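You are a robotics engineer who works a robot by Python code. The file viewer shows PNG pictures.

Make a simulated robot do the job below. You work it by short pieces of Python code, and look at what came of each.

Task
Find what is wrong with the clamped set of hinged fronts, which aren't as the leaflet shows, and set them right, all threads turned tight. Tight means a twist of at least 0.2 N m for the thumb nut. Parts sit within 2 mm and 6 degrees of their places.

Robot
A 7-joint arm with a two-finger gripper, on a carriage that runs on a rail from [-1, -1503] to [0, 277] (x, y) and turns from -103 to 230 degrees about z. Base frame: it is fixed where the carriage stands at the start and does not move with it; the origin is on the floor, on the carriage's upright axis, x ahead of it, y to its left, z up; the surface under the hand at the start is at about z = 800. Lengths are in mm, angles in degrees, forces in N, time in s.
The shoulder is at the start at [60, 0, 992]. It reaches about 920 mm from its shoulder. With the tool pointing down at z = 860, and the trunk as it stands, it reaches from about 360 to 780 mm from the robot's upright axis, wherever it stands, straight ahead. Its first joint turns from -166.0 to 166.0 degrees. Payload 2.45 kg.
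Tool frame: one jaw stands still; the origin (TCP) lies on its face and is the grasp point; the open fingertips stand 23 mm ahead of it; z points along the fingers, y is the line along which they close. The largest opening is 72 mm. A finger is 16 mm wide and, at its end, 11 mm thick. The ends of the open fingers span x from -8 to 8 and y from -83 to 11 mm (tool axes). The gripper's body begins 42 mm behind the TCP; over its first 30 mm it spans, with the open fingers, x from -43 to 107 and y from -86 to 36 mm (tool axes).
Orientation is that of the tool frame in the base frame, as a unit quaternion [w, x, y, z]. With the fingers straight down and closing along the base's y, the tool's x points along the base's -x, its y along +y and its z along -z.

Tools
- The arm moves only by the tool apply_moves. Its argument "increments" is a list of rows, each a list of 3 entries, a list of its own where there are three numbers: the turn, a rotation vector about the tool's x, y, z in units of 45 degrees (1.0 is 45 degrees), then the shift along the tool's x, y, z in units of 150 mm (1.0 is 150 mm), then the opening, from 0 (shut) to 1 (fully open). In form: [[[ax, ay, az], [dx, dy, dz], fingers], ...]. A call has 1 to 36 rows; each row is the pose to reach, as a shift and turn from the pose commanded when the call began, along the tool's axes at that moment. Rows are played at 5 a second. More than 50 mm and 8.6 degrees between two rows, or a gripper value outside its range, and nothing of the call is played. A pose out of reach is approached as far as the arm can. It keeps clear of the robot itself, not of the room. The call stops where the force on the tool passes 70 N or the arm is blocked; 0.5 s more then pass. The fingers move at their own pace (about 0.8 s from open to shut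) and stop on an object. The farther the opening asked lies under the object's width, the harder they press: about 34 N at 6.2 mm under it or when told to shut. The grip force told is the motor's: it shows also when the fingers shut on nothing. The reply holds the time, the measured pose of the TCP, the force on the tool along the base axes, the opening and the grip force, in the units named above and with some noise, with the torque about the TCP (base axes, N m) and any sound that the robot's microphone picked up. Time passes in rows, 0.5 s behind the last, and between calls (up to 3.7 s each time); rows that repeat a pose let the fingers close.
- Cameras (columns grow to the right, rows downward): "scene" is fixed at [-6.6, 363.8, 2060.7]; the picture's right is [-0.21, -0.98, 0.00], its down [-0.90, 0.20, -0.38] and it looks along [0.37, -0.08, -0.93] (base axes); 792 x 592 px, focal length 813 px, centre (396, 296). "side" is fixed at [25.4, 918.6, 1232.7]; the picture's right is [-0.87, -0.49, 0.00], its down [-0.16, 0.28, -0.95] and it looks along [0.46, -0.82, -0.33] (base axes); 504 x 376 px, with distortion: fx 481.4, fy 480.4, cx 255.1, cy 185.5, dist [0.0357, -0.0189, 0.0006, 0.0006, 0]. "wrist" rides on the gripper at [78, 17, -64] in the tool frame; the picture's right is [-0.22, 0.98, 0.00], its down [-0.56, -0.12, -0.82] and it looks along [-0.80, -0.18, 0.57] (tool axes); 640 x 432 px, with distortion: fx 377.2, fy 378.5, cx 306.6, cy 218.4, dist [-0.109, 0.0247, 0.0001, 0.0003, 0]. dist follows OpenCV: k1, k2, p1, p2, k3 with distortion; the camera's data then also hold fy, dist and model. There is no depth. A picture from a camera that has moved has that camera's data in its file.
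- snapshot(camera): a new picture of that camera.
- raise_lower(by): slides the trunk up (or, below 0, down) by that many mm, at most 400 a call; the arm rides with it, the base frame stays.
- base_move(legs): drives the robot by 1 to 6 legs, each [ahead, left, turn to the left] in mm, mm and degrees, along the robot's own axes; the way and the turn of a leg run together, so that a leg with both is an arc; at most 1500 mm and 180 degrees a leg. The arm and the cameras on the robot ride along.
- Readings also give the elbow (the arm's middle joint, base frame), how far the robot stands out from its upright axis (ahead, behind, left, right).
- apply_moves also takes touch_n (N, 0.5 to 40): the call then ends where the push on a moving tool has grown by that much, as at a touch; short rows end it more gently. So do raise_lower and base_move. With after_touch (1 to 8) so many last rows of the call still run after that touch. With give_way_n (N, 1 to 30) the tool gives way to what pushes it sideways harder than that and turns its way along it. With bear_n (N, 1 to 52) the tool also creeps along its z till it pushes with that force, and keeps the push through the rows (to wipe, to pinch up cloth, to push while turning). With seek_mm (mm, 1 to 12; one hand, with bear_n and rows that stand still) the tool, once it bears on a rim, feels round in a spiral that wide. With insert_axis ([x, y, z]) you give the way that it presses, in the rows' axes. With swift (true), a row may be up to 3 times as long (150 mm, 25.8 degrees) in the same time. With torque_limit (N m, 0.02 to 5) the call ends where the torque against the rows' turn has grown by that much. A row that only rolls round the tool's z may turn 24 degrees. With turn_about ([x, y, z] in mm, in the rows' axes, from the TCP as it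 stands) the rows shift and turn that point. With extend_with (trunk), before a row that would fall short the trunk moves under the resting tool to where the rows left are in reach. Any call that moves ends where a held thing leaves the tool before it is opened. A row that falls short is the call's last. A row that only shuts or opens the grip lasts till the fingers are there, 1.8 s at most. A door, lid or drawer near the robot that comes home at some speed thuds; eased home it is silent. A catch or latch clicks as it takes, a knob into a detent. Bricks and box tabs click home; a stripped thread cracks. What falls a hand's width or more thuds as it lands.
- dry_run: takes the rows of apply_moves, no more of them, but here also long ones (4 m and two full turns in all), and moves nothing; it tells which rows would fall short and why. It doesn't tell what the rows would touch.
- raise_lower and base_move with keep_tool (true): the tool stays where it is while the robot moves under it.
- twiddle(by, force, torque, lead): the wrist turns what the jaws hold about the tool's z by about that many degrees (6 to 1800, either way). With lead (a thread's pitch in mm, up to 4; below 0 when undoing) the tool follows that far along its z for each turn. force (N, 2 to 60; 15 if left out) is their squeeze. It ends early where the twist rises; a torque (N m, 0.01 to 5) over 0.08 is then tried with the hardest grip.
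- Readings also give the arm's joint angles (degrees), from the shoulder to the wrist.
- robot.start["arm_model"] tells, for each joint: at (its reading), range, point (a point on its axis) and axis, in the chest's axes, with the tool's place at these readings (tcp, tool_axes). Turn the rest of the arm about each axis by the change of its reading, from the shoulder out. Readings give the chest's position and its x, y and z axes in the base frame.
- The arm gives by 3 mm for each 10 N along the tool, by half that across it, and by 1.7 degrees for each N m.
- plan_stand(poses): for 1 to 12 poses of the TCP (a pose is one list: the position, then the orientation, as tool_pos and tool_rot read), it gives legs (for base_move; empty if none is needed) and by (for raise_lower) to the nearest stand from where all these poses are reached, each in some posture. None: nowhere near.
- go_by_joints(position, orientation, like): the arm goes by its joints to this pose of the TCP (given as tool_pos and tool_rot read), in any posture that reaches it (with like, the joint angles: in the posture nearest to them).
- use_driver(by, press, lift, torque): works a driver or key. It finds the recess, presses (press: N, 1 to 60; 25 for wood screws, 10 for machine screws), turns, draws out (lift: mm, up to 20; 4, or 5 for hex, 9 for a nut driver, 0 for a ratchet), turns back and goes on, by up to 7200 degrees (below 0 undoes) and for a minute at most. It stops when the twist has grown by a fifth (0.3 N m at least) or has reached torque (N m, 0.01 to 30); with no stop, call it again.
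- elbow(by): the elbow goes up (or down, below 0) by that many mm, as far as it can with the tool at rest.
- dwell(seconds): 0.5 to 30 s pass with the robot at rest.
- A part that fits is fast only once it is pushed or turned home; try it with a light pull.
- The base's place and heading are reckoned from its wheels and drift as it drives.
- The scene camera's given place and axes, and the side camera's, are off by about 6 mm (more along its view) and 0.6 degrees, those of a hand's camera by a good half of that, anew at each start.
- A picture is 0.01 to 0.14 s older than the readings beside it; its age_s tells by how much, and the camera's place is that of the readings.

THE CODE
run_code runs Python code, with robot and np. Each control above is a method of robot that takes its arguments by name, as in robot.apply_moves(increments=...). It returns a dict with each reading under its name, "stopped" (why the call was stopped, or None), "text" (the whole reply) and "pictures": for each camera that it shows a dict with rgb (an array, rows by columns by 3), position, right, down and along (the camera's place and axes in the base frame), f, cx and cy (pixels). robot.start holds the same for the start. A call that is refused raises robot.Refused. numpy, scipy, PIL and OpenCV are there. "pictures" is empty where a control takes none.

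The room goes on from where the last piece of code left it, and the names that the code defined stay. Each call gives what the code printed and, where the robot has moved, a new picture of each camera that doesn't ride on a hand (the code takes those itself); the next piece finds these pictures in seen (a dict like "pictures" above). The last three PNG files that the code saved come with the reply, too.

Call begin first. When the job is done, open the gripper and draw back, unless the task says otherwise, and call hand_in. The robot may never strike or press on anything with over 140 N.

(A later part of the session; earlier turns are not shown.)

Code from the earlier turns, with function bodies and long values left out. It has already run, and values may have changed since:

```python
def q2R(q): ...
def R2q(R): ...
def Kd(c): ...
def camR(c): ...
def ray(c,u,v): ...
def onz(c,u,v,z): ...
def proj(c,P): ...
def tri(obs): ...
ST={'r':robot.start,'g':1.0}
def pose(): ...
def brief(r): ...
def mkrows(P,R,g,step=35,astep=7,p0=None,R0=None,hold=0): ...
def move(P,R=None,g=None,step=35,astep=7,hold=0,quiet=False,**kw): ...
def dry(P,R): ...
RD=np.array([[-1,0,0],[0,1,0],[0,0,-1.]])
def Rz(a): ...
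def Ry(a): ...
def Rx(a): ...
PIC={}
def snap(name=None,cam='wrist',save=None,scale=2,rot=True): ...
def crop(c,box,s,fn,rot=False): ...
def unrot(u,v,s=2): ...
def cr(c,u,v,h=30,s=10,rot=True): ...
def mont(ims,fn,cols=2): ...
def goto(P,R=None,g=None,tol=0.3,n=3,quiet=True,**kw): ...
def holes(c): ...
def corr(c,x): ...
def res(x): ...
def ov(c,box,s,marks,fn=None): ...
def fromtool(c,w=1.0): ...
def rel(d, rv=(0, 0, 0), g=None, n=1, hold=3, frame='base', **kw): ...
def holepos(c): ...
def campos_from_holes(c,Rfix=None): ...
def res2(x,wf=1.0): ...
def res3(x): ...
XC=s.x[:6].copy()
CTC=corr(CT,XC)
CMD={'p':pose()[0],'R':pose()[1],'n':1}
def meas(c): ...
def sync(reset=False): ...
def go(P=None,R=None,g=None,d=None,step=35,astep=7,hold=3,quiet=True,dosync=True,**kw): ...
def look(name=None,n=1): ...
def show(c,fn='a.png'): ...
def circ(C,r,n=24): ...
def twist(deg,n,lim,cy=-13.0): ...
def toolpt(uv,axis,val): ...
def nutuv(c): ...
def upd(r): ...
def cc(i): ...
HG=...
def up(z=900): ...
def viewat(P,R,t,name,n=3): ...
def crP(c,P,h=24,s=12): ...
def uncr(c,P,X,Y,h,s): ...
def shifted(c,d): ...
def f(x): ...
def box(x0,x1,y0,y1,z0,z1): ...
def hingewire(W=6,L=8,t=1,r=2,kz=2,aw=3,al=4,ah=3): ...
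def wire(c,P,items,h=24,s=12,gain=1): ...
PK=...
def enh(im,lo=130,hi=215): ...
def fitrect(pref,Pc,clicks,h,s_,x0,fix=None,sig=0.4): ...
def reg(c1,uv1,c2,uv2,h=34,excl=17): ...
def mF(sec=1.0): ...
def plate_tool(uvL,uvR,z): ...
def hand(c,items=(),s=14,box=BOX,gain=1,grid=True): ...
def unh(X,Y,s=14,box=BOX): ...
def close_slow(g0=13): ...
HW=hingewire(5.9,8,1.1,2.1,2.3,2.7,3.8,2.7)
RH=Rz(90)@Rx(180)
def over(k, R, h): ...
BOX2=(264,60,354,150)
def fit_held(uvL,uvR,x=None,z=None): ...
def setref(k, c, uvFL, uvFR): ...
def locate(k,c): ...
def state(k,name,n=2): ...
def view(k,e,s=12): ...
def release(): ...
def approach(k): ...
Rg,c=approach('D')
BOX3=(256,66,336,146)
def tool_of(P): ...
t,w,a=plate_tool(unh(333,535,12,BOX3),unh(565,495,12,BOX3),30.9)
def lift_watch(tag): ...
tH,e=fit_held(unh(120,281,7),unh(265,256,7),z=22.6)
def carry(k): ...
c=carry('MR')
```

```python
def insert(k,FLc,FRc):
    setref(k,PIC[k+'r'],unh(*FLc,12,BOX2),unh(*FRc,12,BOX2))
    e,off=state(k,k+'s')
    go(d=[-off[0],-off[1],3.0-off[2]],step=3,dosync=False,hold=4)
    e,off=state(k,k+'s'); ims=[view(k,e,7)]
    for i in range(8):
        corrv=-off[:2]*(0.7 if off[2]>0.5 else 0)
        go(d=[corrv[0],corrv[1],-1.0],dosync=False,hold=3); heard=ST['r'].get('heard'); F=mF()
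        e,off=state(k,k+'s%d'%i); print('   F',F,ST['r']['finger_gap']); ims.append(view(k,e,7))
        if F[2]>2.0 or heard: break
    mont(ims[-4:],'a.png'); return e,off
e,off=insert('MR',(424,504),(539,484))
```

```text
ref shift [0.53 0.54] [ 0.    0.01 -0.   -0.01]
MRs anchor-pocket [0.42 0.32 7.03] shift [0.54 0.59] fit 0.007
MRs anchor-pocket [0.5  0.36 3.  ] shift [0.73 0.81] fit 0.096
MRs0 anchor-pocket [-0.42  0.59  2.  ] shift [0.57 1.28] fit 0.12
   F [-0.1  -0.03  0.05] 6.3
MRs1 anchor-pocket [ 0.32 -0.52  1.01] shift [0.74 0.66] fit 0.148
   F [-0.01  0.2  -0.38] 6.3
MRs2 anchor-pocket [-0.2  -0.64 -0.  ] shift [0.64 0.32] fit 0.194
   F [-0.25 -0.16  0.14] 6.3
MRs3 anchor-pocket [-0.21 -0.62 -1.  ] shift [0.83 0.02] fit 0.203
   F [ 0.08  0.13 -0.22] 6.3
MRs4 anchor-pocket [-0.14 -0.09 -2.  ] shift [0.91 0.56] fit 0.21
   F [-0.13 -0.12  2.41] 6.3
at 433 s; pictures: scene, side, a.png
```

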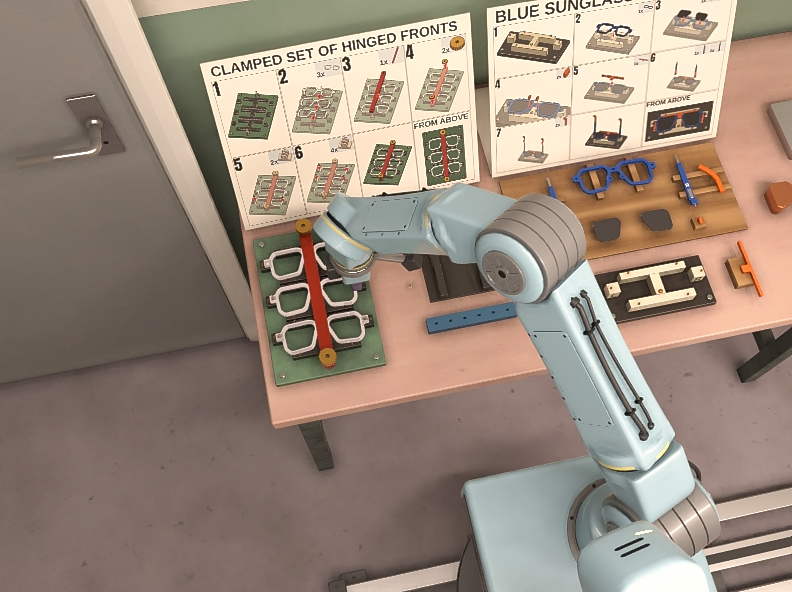

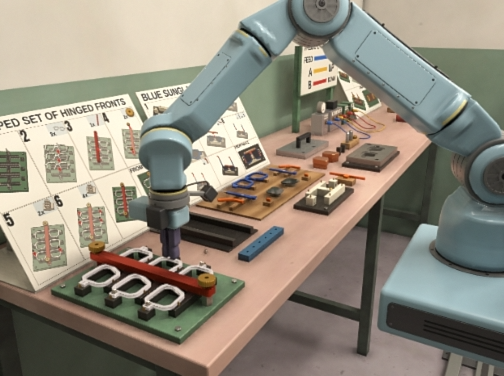

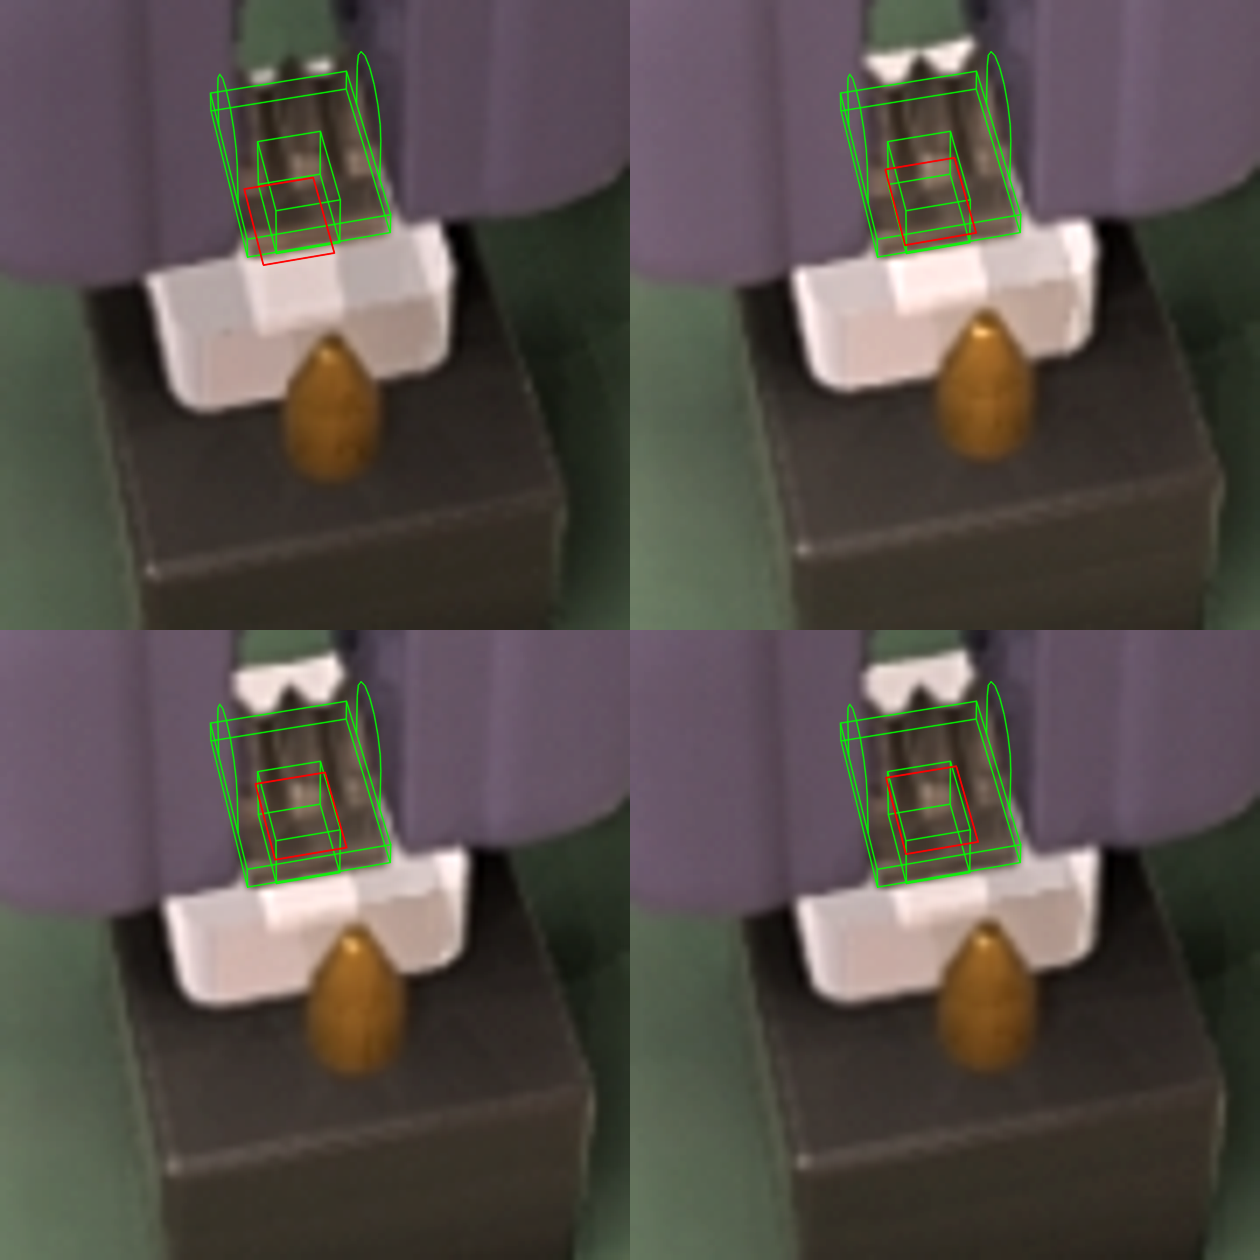

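```python
def press(k,n=3,fmax=9):
    ims=[]
    for i in range(n):
        go(d=[0,0,-1.0],dosync=False,hold=3); heard=ST['r'].get('heard'); F=mF(); heard=heard or ST['r'].get('heard')
        e,off=state(k,k+'p%d'%i); print('   F',F,ST['r']['finger_gap'],heard); ims.append(view(k,e,7))
        if heard or F[2]>fmax: break
    mont(ims,'a.png'); return heard
press('MR')
```

```text
MRp0 anchor-pocket [-0.05  0.64 -3.  ] shift [1.   1.29] fit 0.219
   F [0.22 0.24 2.27] 6.3 None
EXTRA {'heard': 'snap'}
MRp1 anchor-pocket [ 0.3   1.57 -4.  ] shift [1.3 2.2] fit 0.241
   F [ 0.16 -0.12  5.44] 6.3 snap
at 436 s; pictures: scene, side, a.png
```

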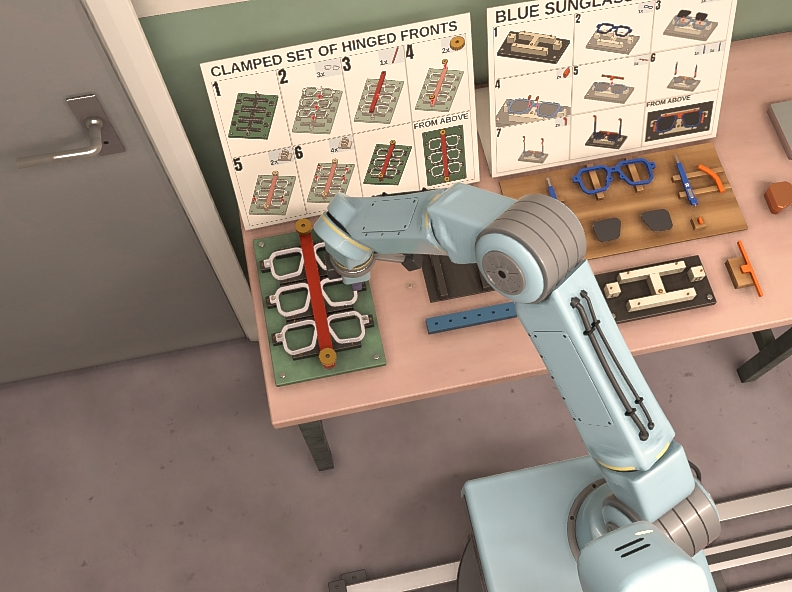

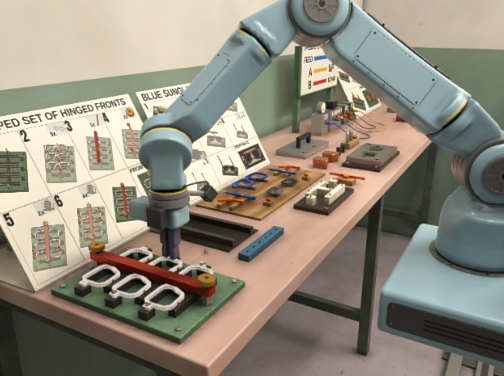

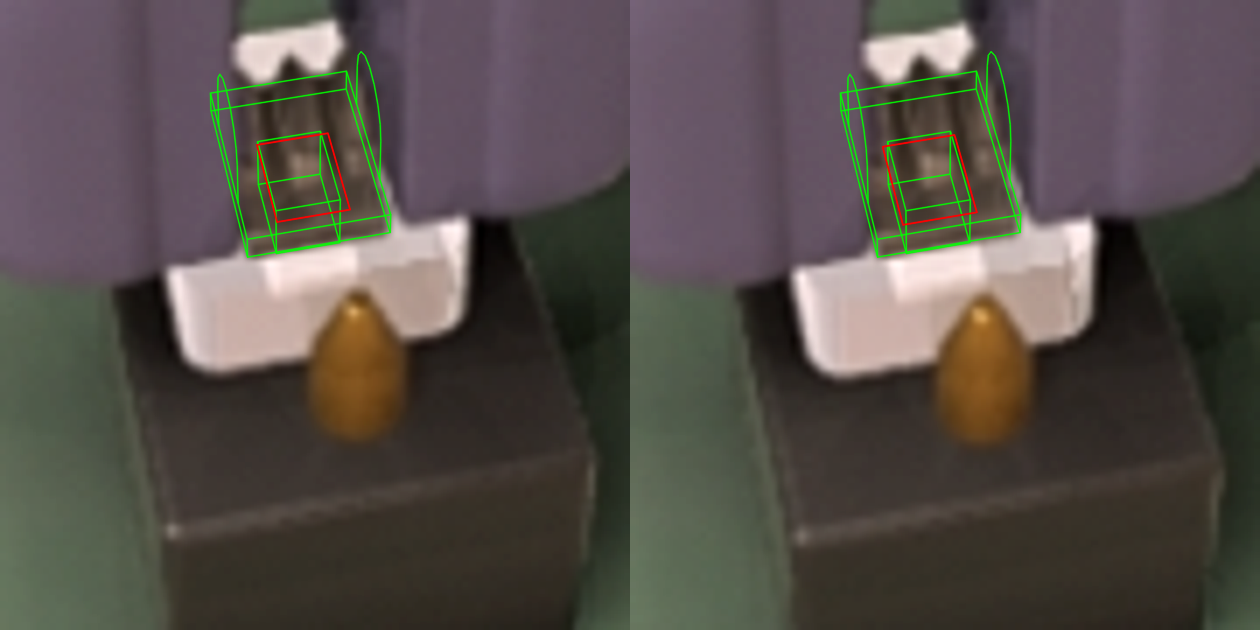

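```python
def pulltest():
    z0=CMD['p'][2]
    for i in range(4):
        go(d=[0,0,1.0],dosync=False); F=mF(); print('up',i+1,F)
        if F[2]<-1.0: break
    go([*CMD['p'][:2],z0+1.0],dosync=False); print('back',mF())
pulltest()
release(); go(g=0.4)
c=viewat(PK['MR'],Rz(90)@RD,(15,-10,42),'MRd0')
PK['NR']=np.array([464.4,310,830.05])
mont([crP(c,PK['MR'],24,12),crP(PIC['NR0'],PK['NR'],24,12)],'b.png')
Rg,c=approach('A'); tt=tool_of(HG['A']); print(tt)
hand(c,[(HW,tt,RH,(0,255,0),CTC)],gain=1.3,s=12,box=BOX3).save('a.png')
```

```text
up 1 [ 0.05 -0.2   5.22]
up 2 [-0.11  0.06  2.65]
up 3 [ 0.05  0.07 -0.04]
up 4 [-0.14 -0.38 -2.14]
back [-0.56 -0.57  3.51]
[ 3.13 -6.35 31.06]
at 457 s; pictures: scene, side, b.png, a.png
```

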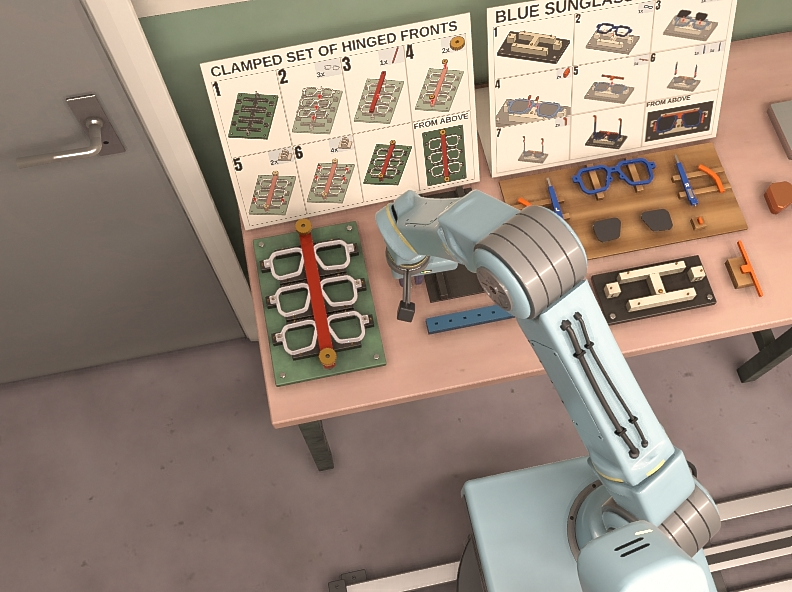

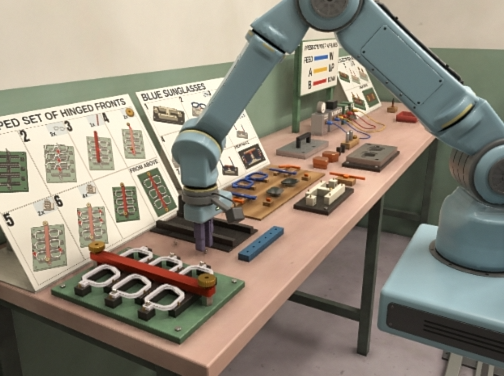

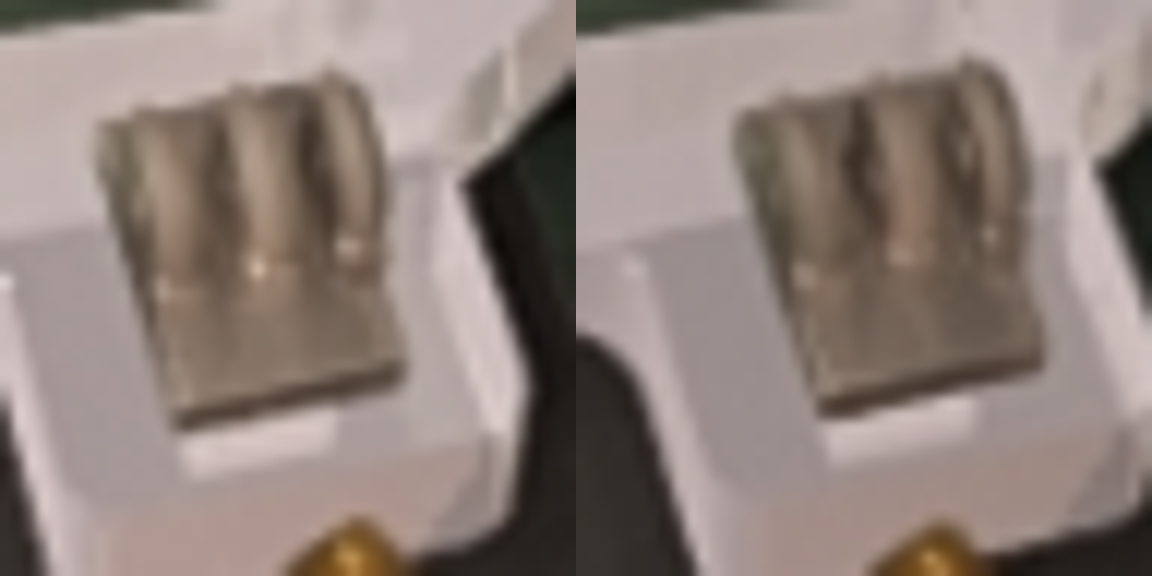

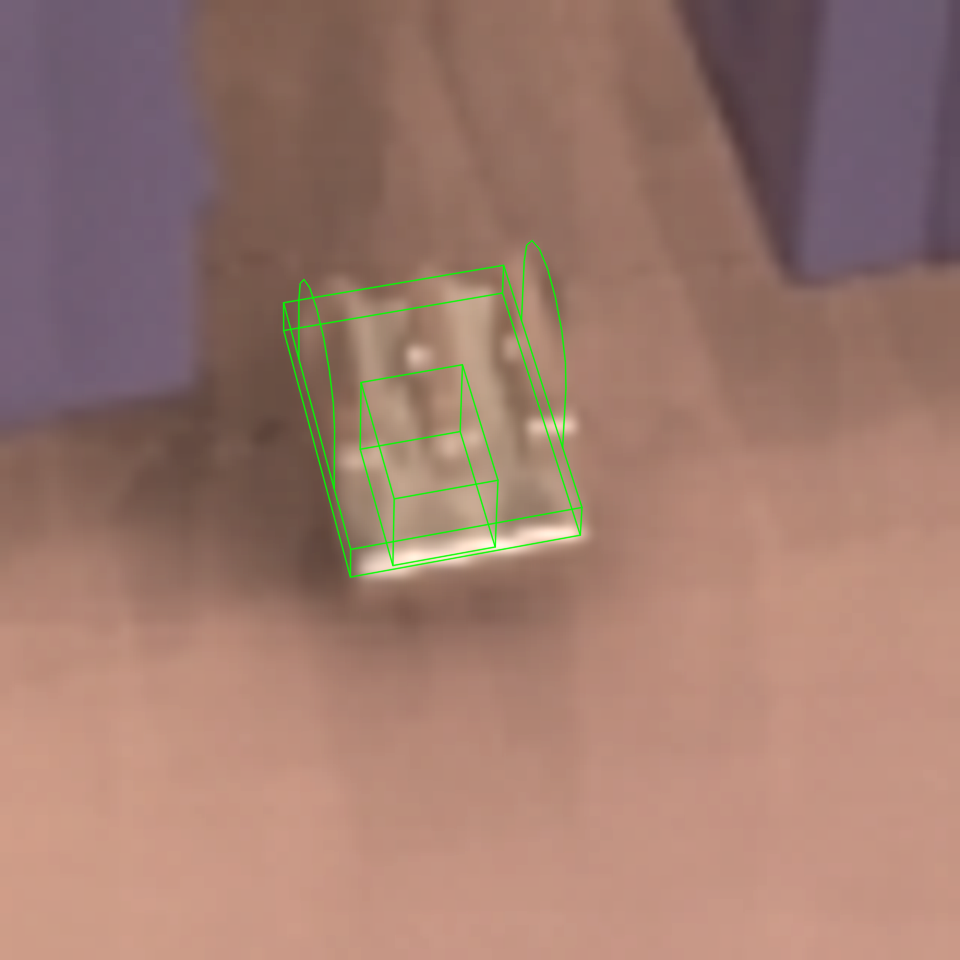

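```python
ct=corr(fromtool(PIC['t3'],.5),XC); print('tray edge',onz(ct,*unrot(948,676),801),onz(ct,*unrot(740,345),803))
t,w,a=plate_tool(unh(355,570,12,BOX3),unh(588,530,12,BOX3),31.06); print(t,w,a)
go(d=Rg@[t[0]-3,t[1]+5.0,31.06-22.7],step=3,dosync=False)
go(d=Rg@[0,-1.9,0],dosync=False)
c=look('Ab',3); hand(c,[(HW,np.array([3,-2.8,22.6]),RH,(0,255,0),CTC)],gain=1.3).save('a.png'); print(mF())
```

```text
tray edge [483.17 196.2  801.  ] [601.94 198.11 803.  ]
[ 3.81 -6.33 31.06] 5.9020485746441045 0.6934200460242634
[-0.13  0.08 -0.09]
at 460 s; pictures: scene, side, a.png
```

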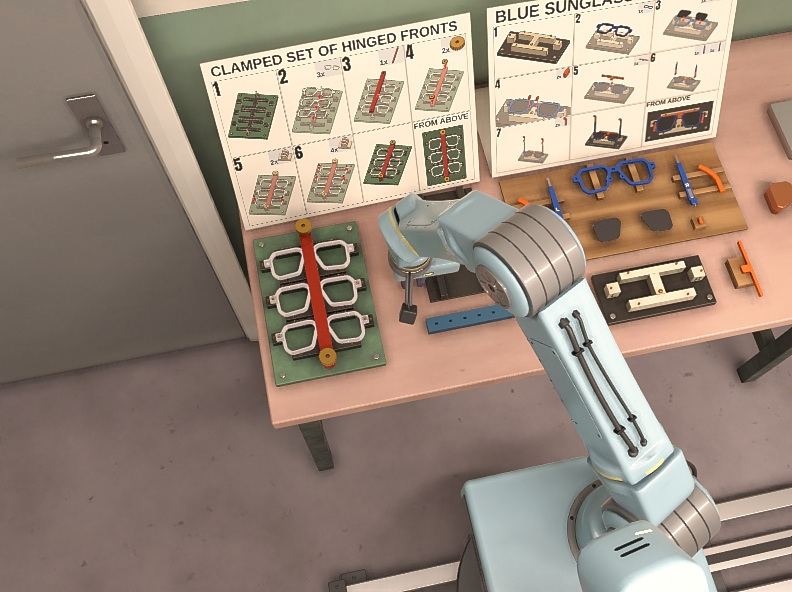

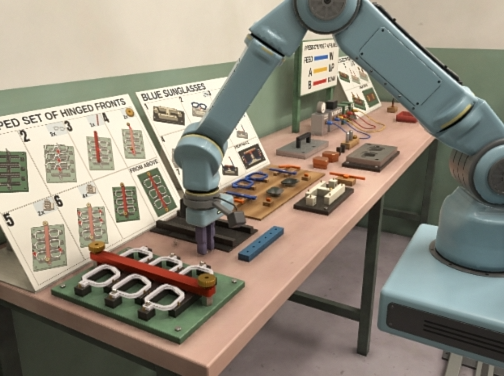

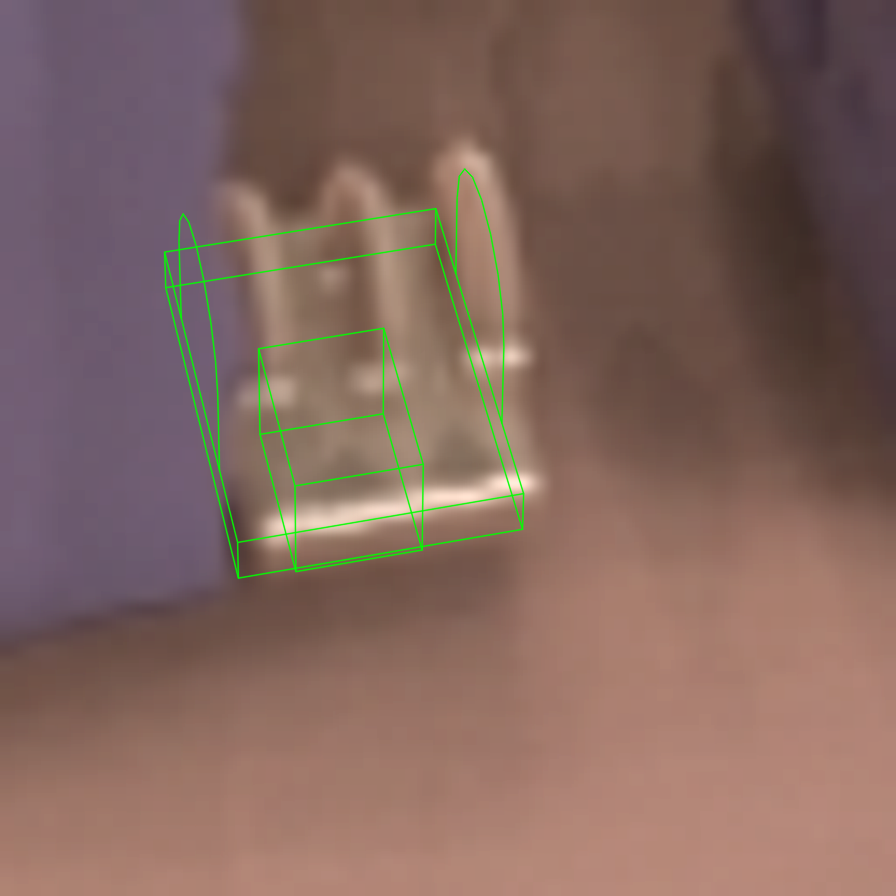

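```python
close_slow(); lift_watch('A')
```

```text
t 464.5 pos [522.2, 224.0, 827.0] rot [0.001, 0.012, 1.0, 0.0] F [-0.6, 0.2, 1.0] T [0.03, 0.03, 0.0] gap 5.9 gf 32.7 stop None
1 [ 0.22 -0.19  0.13] 5.9 33.3
1 [-0.15  0.03  0.09] 5.9 33.3
1 [ 0.17 -0.1  -0.12] 5.9 32.8
2 [-0.1  -0.14  0.12] 5.9 33.2
7 [-0.34  0.01  0.31] 5.9 33.2
at 476 s; pictures: scene, side, a.png
```

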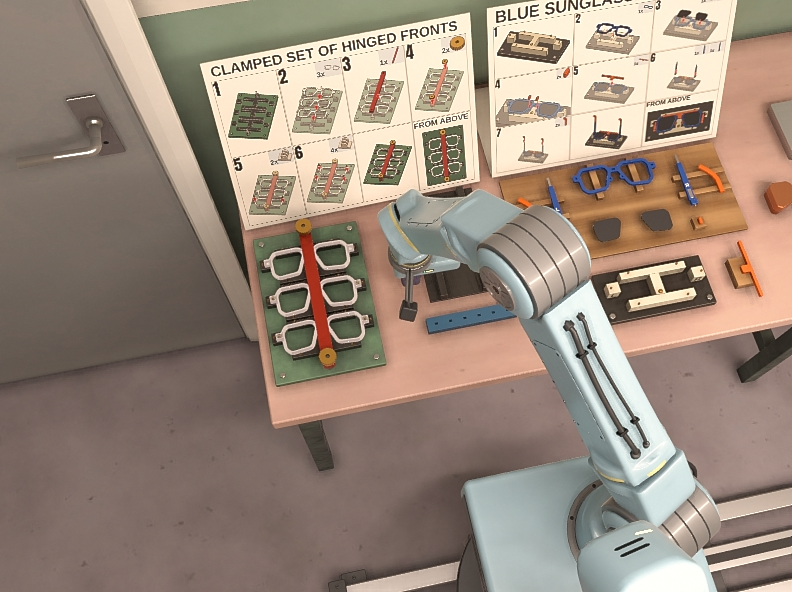

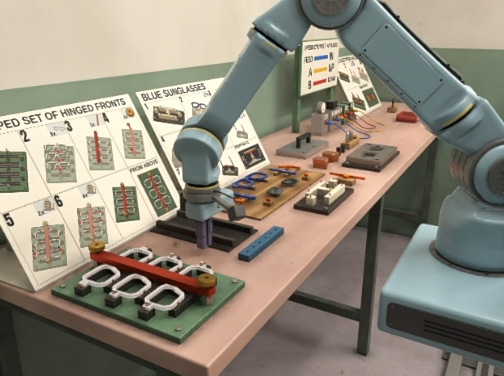

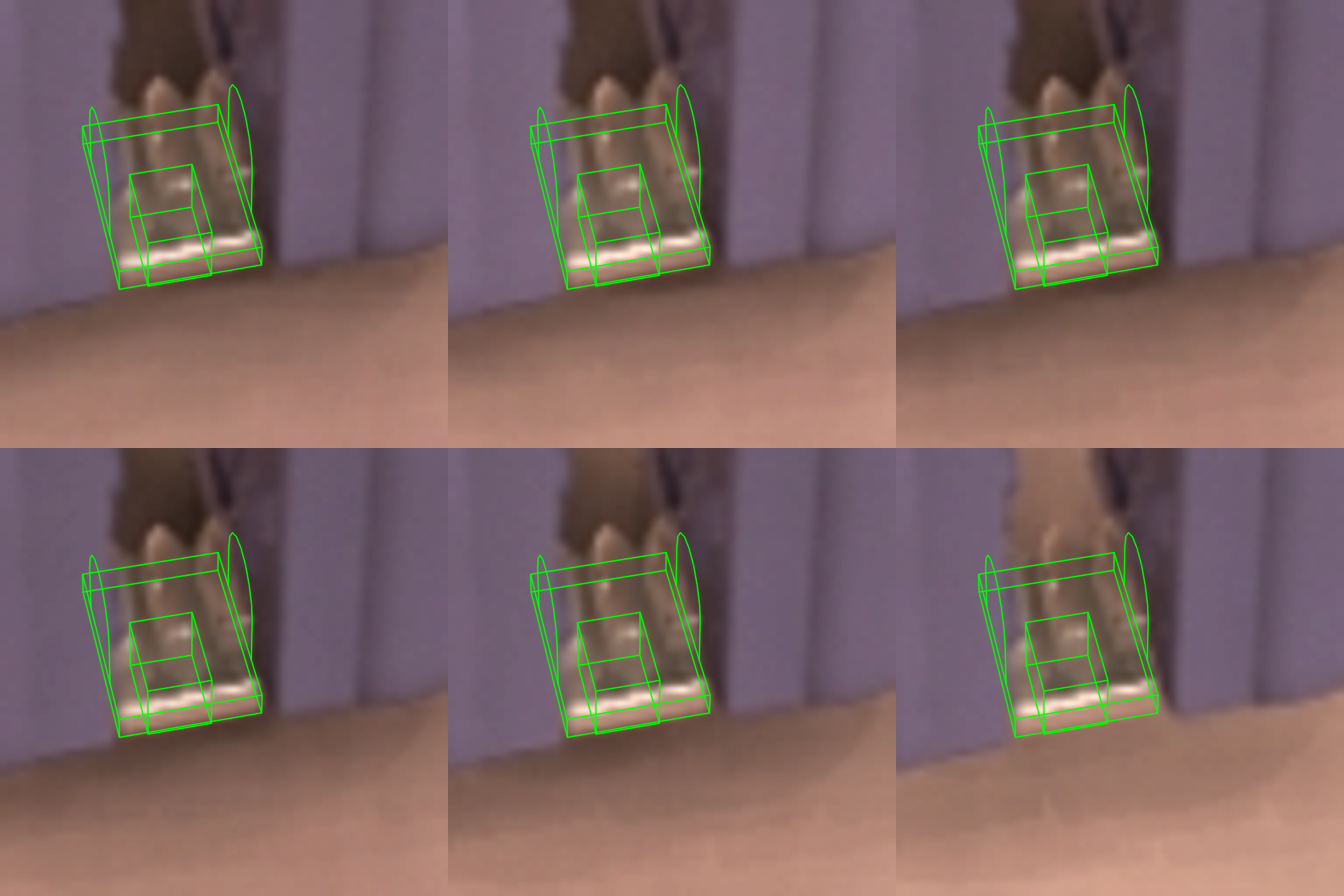

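```python
tH,e=fit_held(unh(116,263,7),unh(259,237,7),z=22.5); print(tH,e)
c=carry('FL')
```

```text
[ 2.62 -2.78 22.5 ] [-0.02  0.12  0.02 -0.13 -0.  ]
t 485.8 pos [599.9, 446.1, 862.7] rot [0.001, 0.707, 0.708, 0.0] F [-1.1, 0.2, -0.2] T [0.03, 0.01, 0.01] gap 5.9 gf 33.1 stop None
at 486 s; pictures: scene, side, a.png
```

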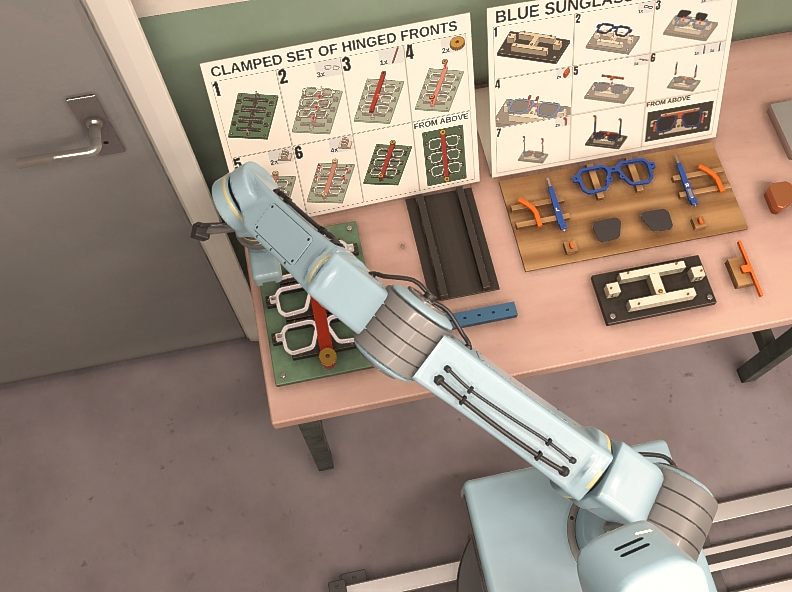

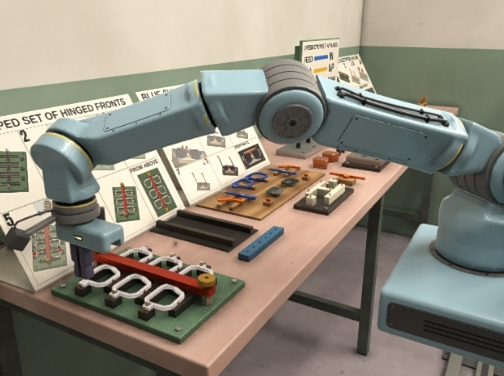

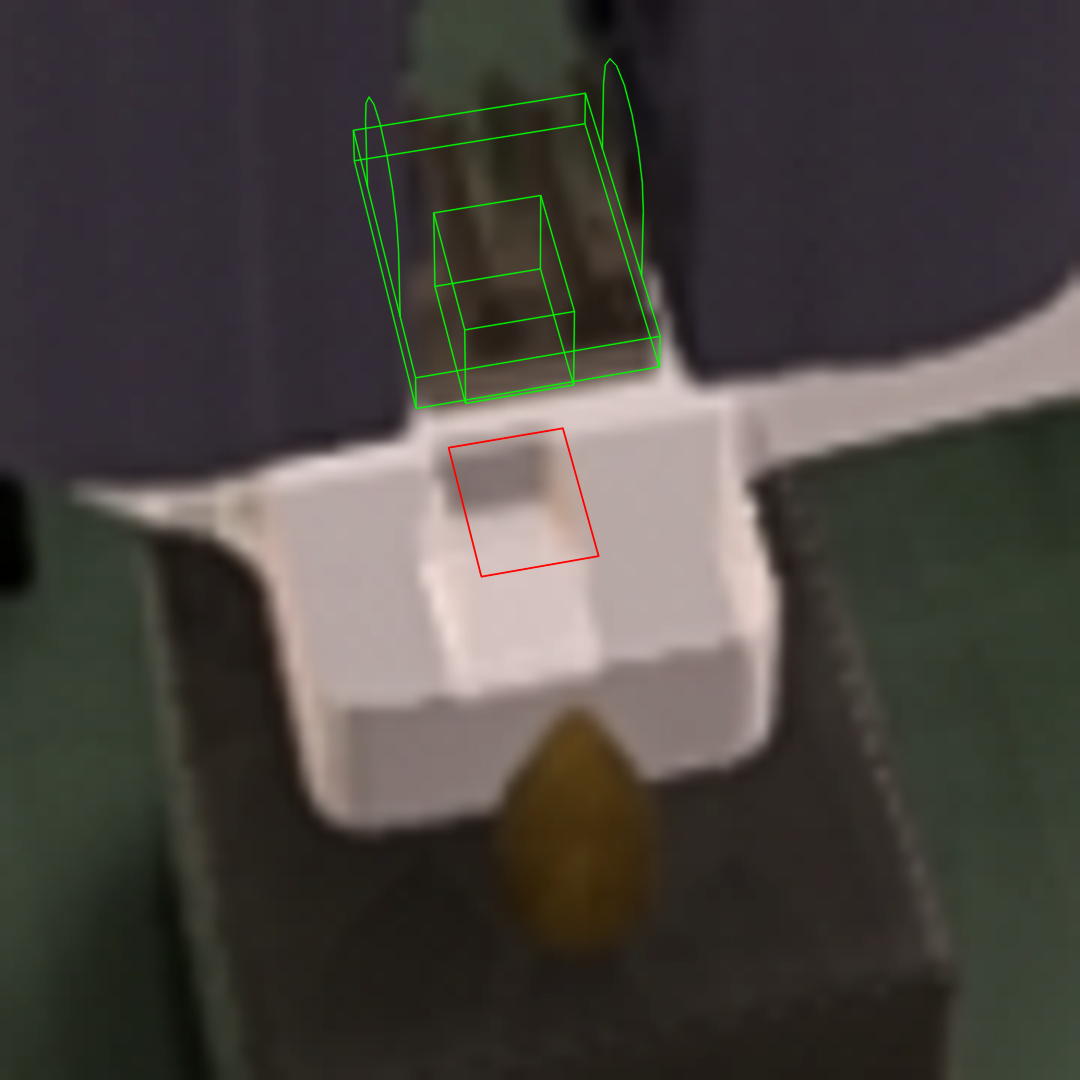

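```python
e,off=insert('FL',(434,455),(548,436))
```

```text
ref shift [-0.42 -0.18] [ 0.02 -0.02 -0.02  0.02]
FLs anchor-pocket [0.14 0.06 6.89] shift [-0.38 -0.02] fit 0.014
FLs anchor-pocket [0.11 0.01 3.  ] shift [-0.29 -0.19] fit 0.091
FLs0 anchor-pocket [ 0.11 -0.02  2.  ] shift [-0.05 -0.29] fit 0.113
   F [ 0.05 -0.01 -0.06] 5.9
FLs1 anchor-pocket [-0.26  0.15  1.  ] shift [-0.16 -0.02] fit 0.225
   F [ 0.07  0.24 -0.25] 5.9
FLs2 anchor-pocket [-0.2   0.15 -0.  ] shift [-0.23  0.07] fit 0.247
   F [-0.27 -0.1  -0.19] 5.9
FLs3 anchor-pocket [ 0.22  0.07 -1.  ] shift [-0.   0.3] fit 0.189
   F [ 0.06  0.28 -0.02] 5.9
EXTRA {'heard': 'snap'}
FLs4 anchor-pocket [-0.08 -0.33 -2.  ] shift [-0.2   0.02] fit 0.236
   F [0.27 2.02 1.72] 5.9
at 497 s; pictures: scene, side, a.png
```

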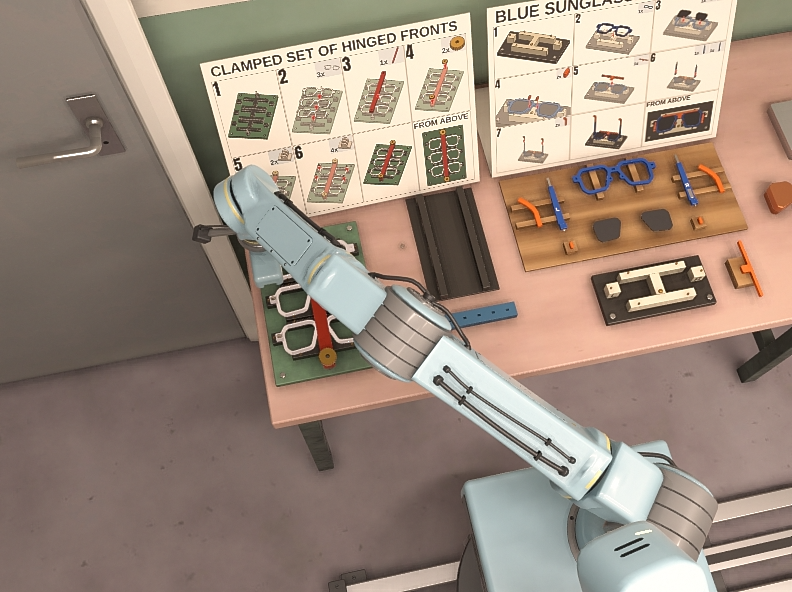

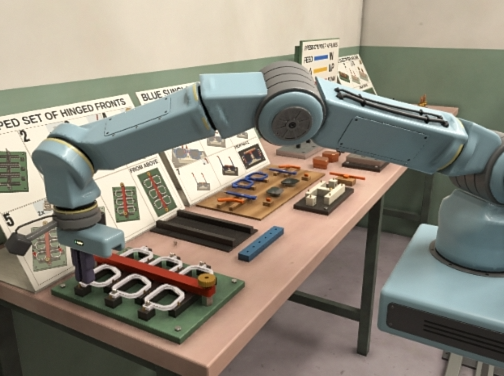

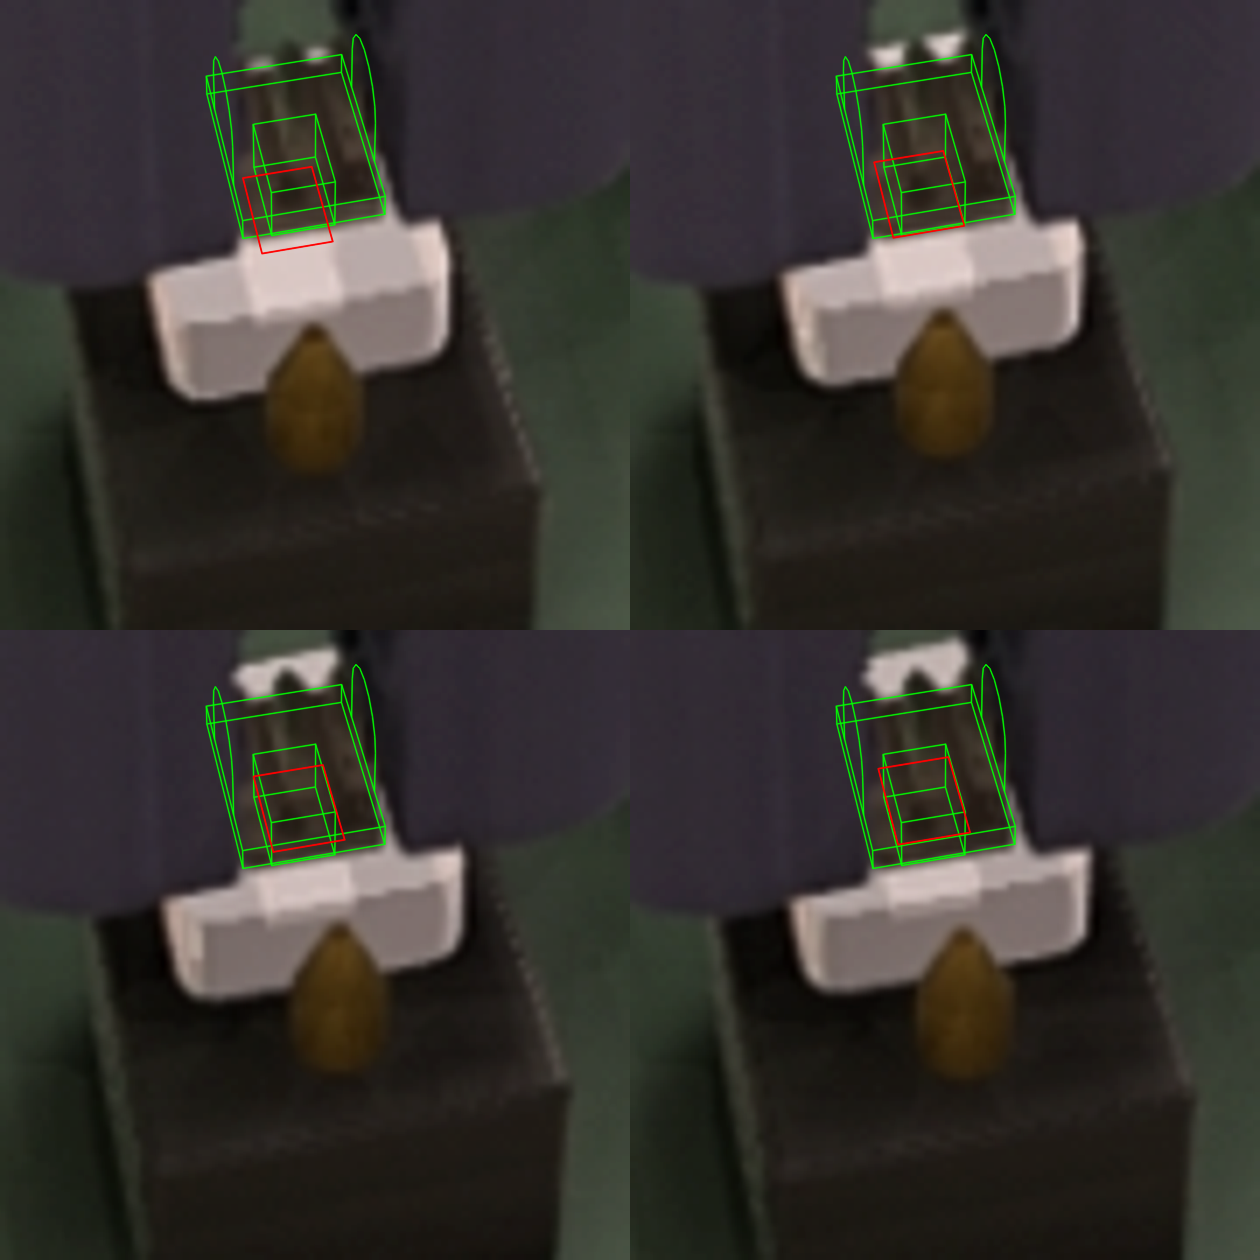

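```python
go(d=[0,0.4,-1.2],dosync=False); print('push',mF())
pulltest()
release(); go(g=0.4)
c=viewat(PK['FL'],Rz(-90)@RD,(15,-10,42),'FLd0')
mont([crP(c,PK['FL'],28,11),crP(PIC['ML0'],PK['ML'],28,11)],'b.png')
up(905); go([580,260,905],Rz(-41)@RD,hold=0)
Rg,c=approach('B'); tt=tool_of(HG['B']); print(tt)
hand(c,[(HW,tt,RH,(0,255,0),CTC)],gain=1.3,s=12,box=BOX3).save('a.png')
```

```text
push [-0.4   1.24  4.42]
up 1 [0.11 1.17 2.86]
up 2 [-0.12  0.49  0.18]
up 3 [-0.23  0.09 -2.52]
back [0.71 0.32 2.16]
[ 2.95 -6.27 30.92]
at 517 s; pictures: scene, side, b.png, a.png
```

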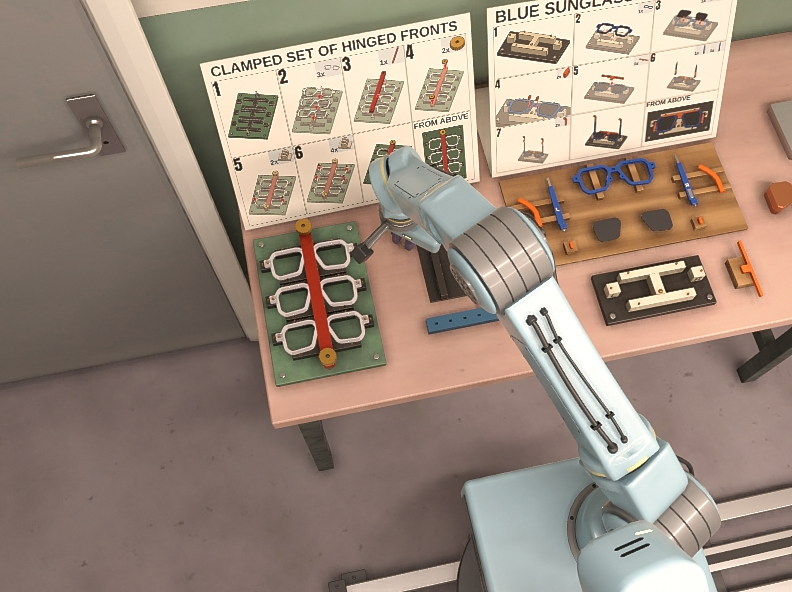

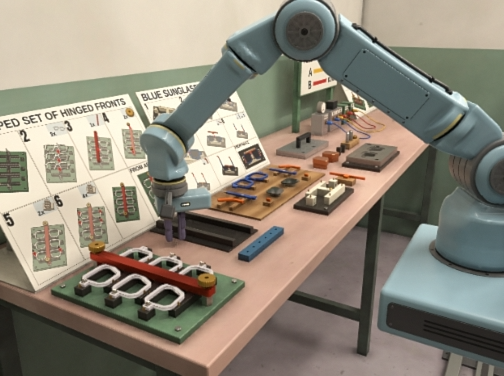

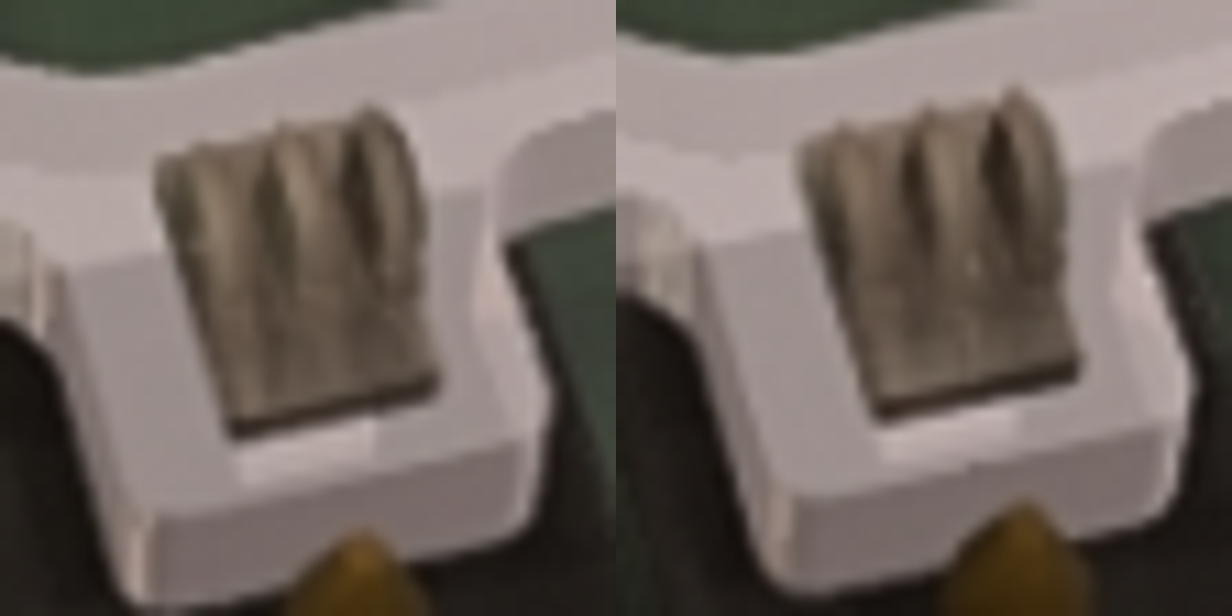

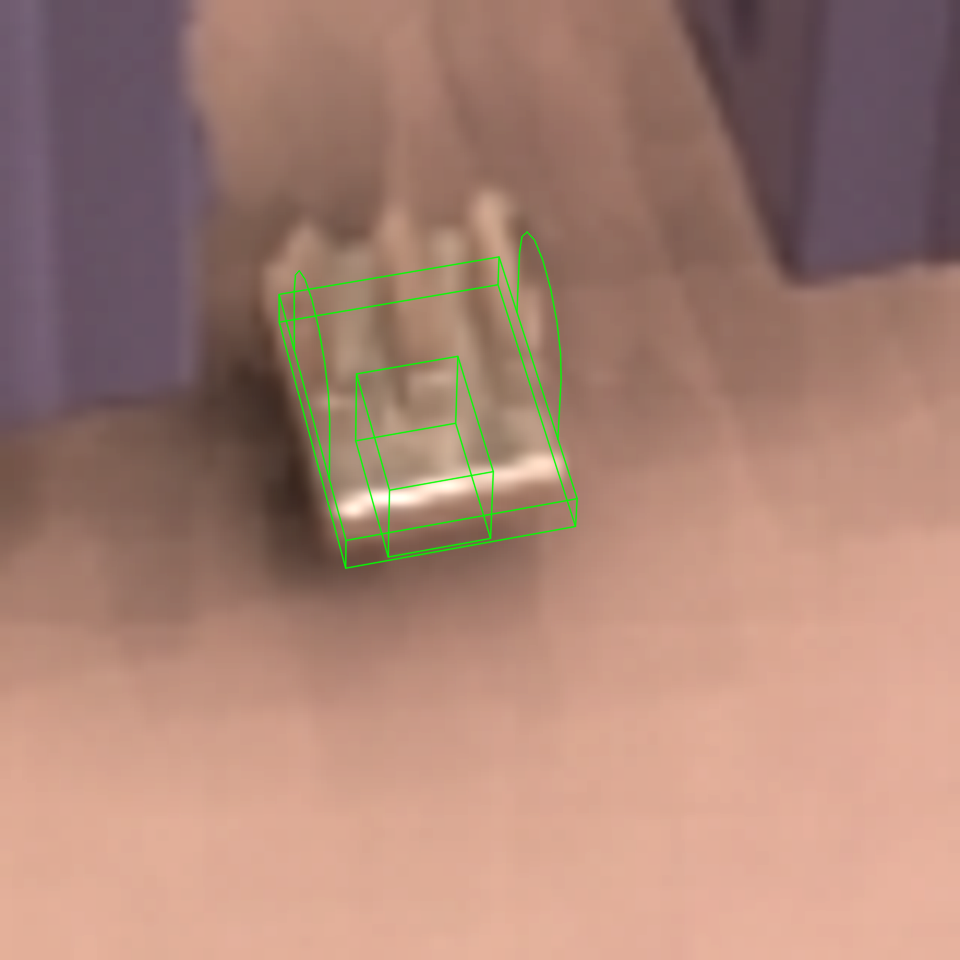

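```python
t,w,a=plate_tool(unh(333,511,12,BOX3),unh(560,463,12,BOX3),30.92); print(t,w,a)
go(g=9.8/72,hold=4,dosync=False); print(ST['r']['finger_gap'])
go(d=Rg@[t[0]-2.7,t[1]+4.7,2.5],dosync=False)
c=look('Bb0',2); im0=hand(c,[(HW,np.array([2.7,-4.7,28.4]),RH,(0,255,0),CTC)],gain=1.3,s=10)
go(d=Rg@[0,0,30.92-2.5-22.8],step=1.5,dosync=False); print(mF())
go(d=Rg@[0,-1.6,0],dosync=False)
c=look('Bb',3); mont([im0,hand(c,[(HW,np.array([3,-2.8,22.6]),RH,(0,255,0),CTC)],gain=1.3,s=10)],'a.png'); print(mF())
```

```text
[ 1.91 -6.15 30.92] 5.885199392556673 -2.137243092302603
10.0
[ 0.03  0.12 -0.19]
[-0.21 -0.23  0.16]
at 524 s; pictures: scene, side, a.png
```

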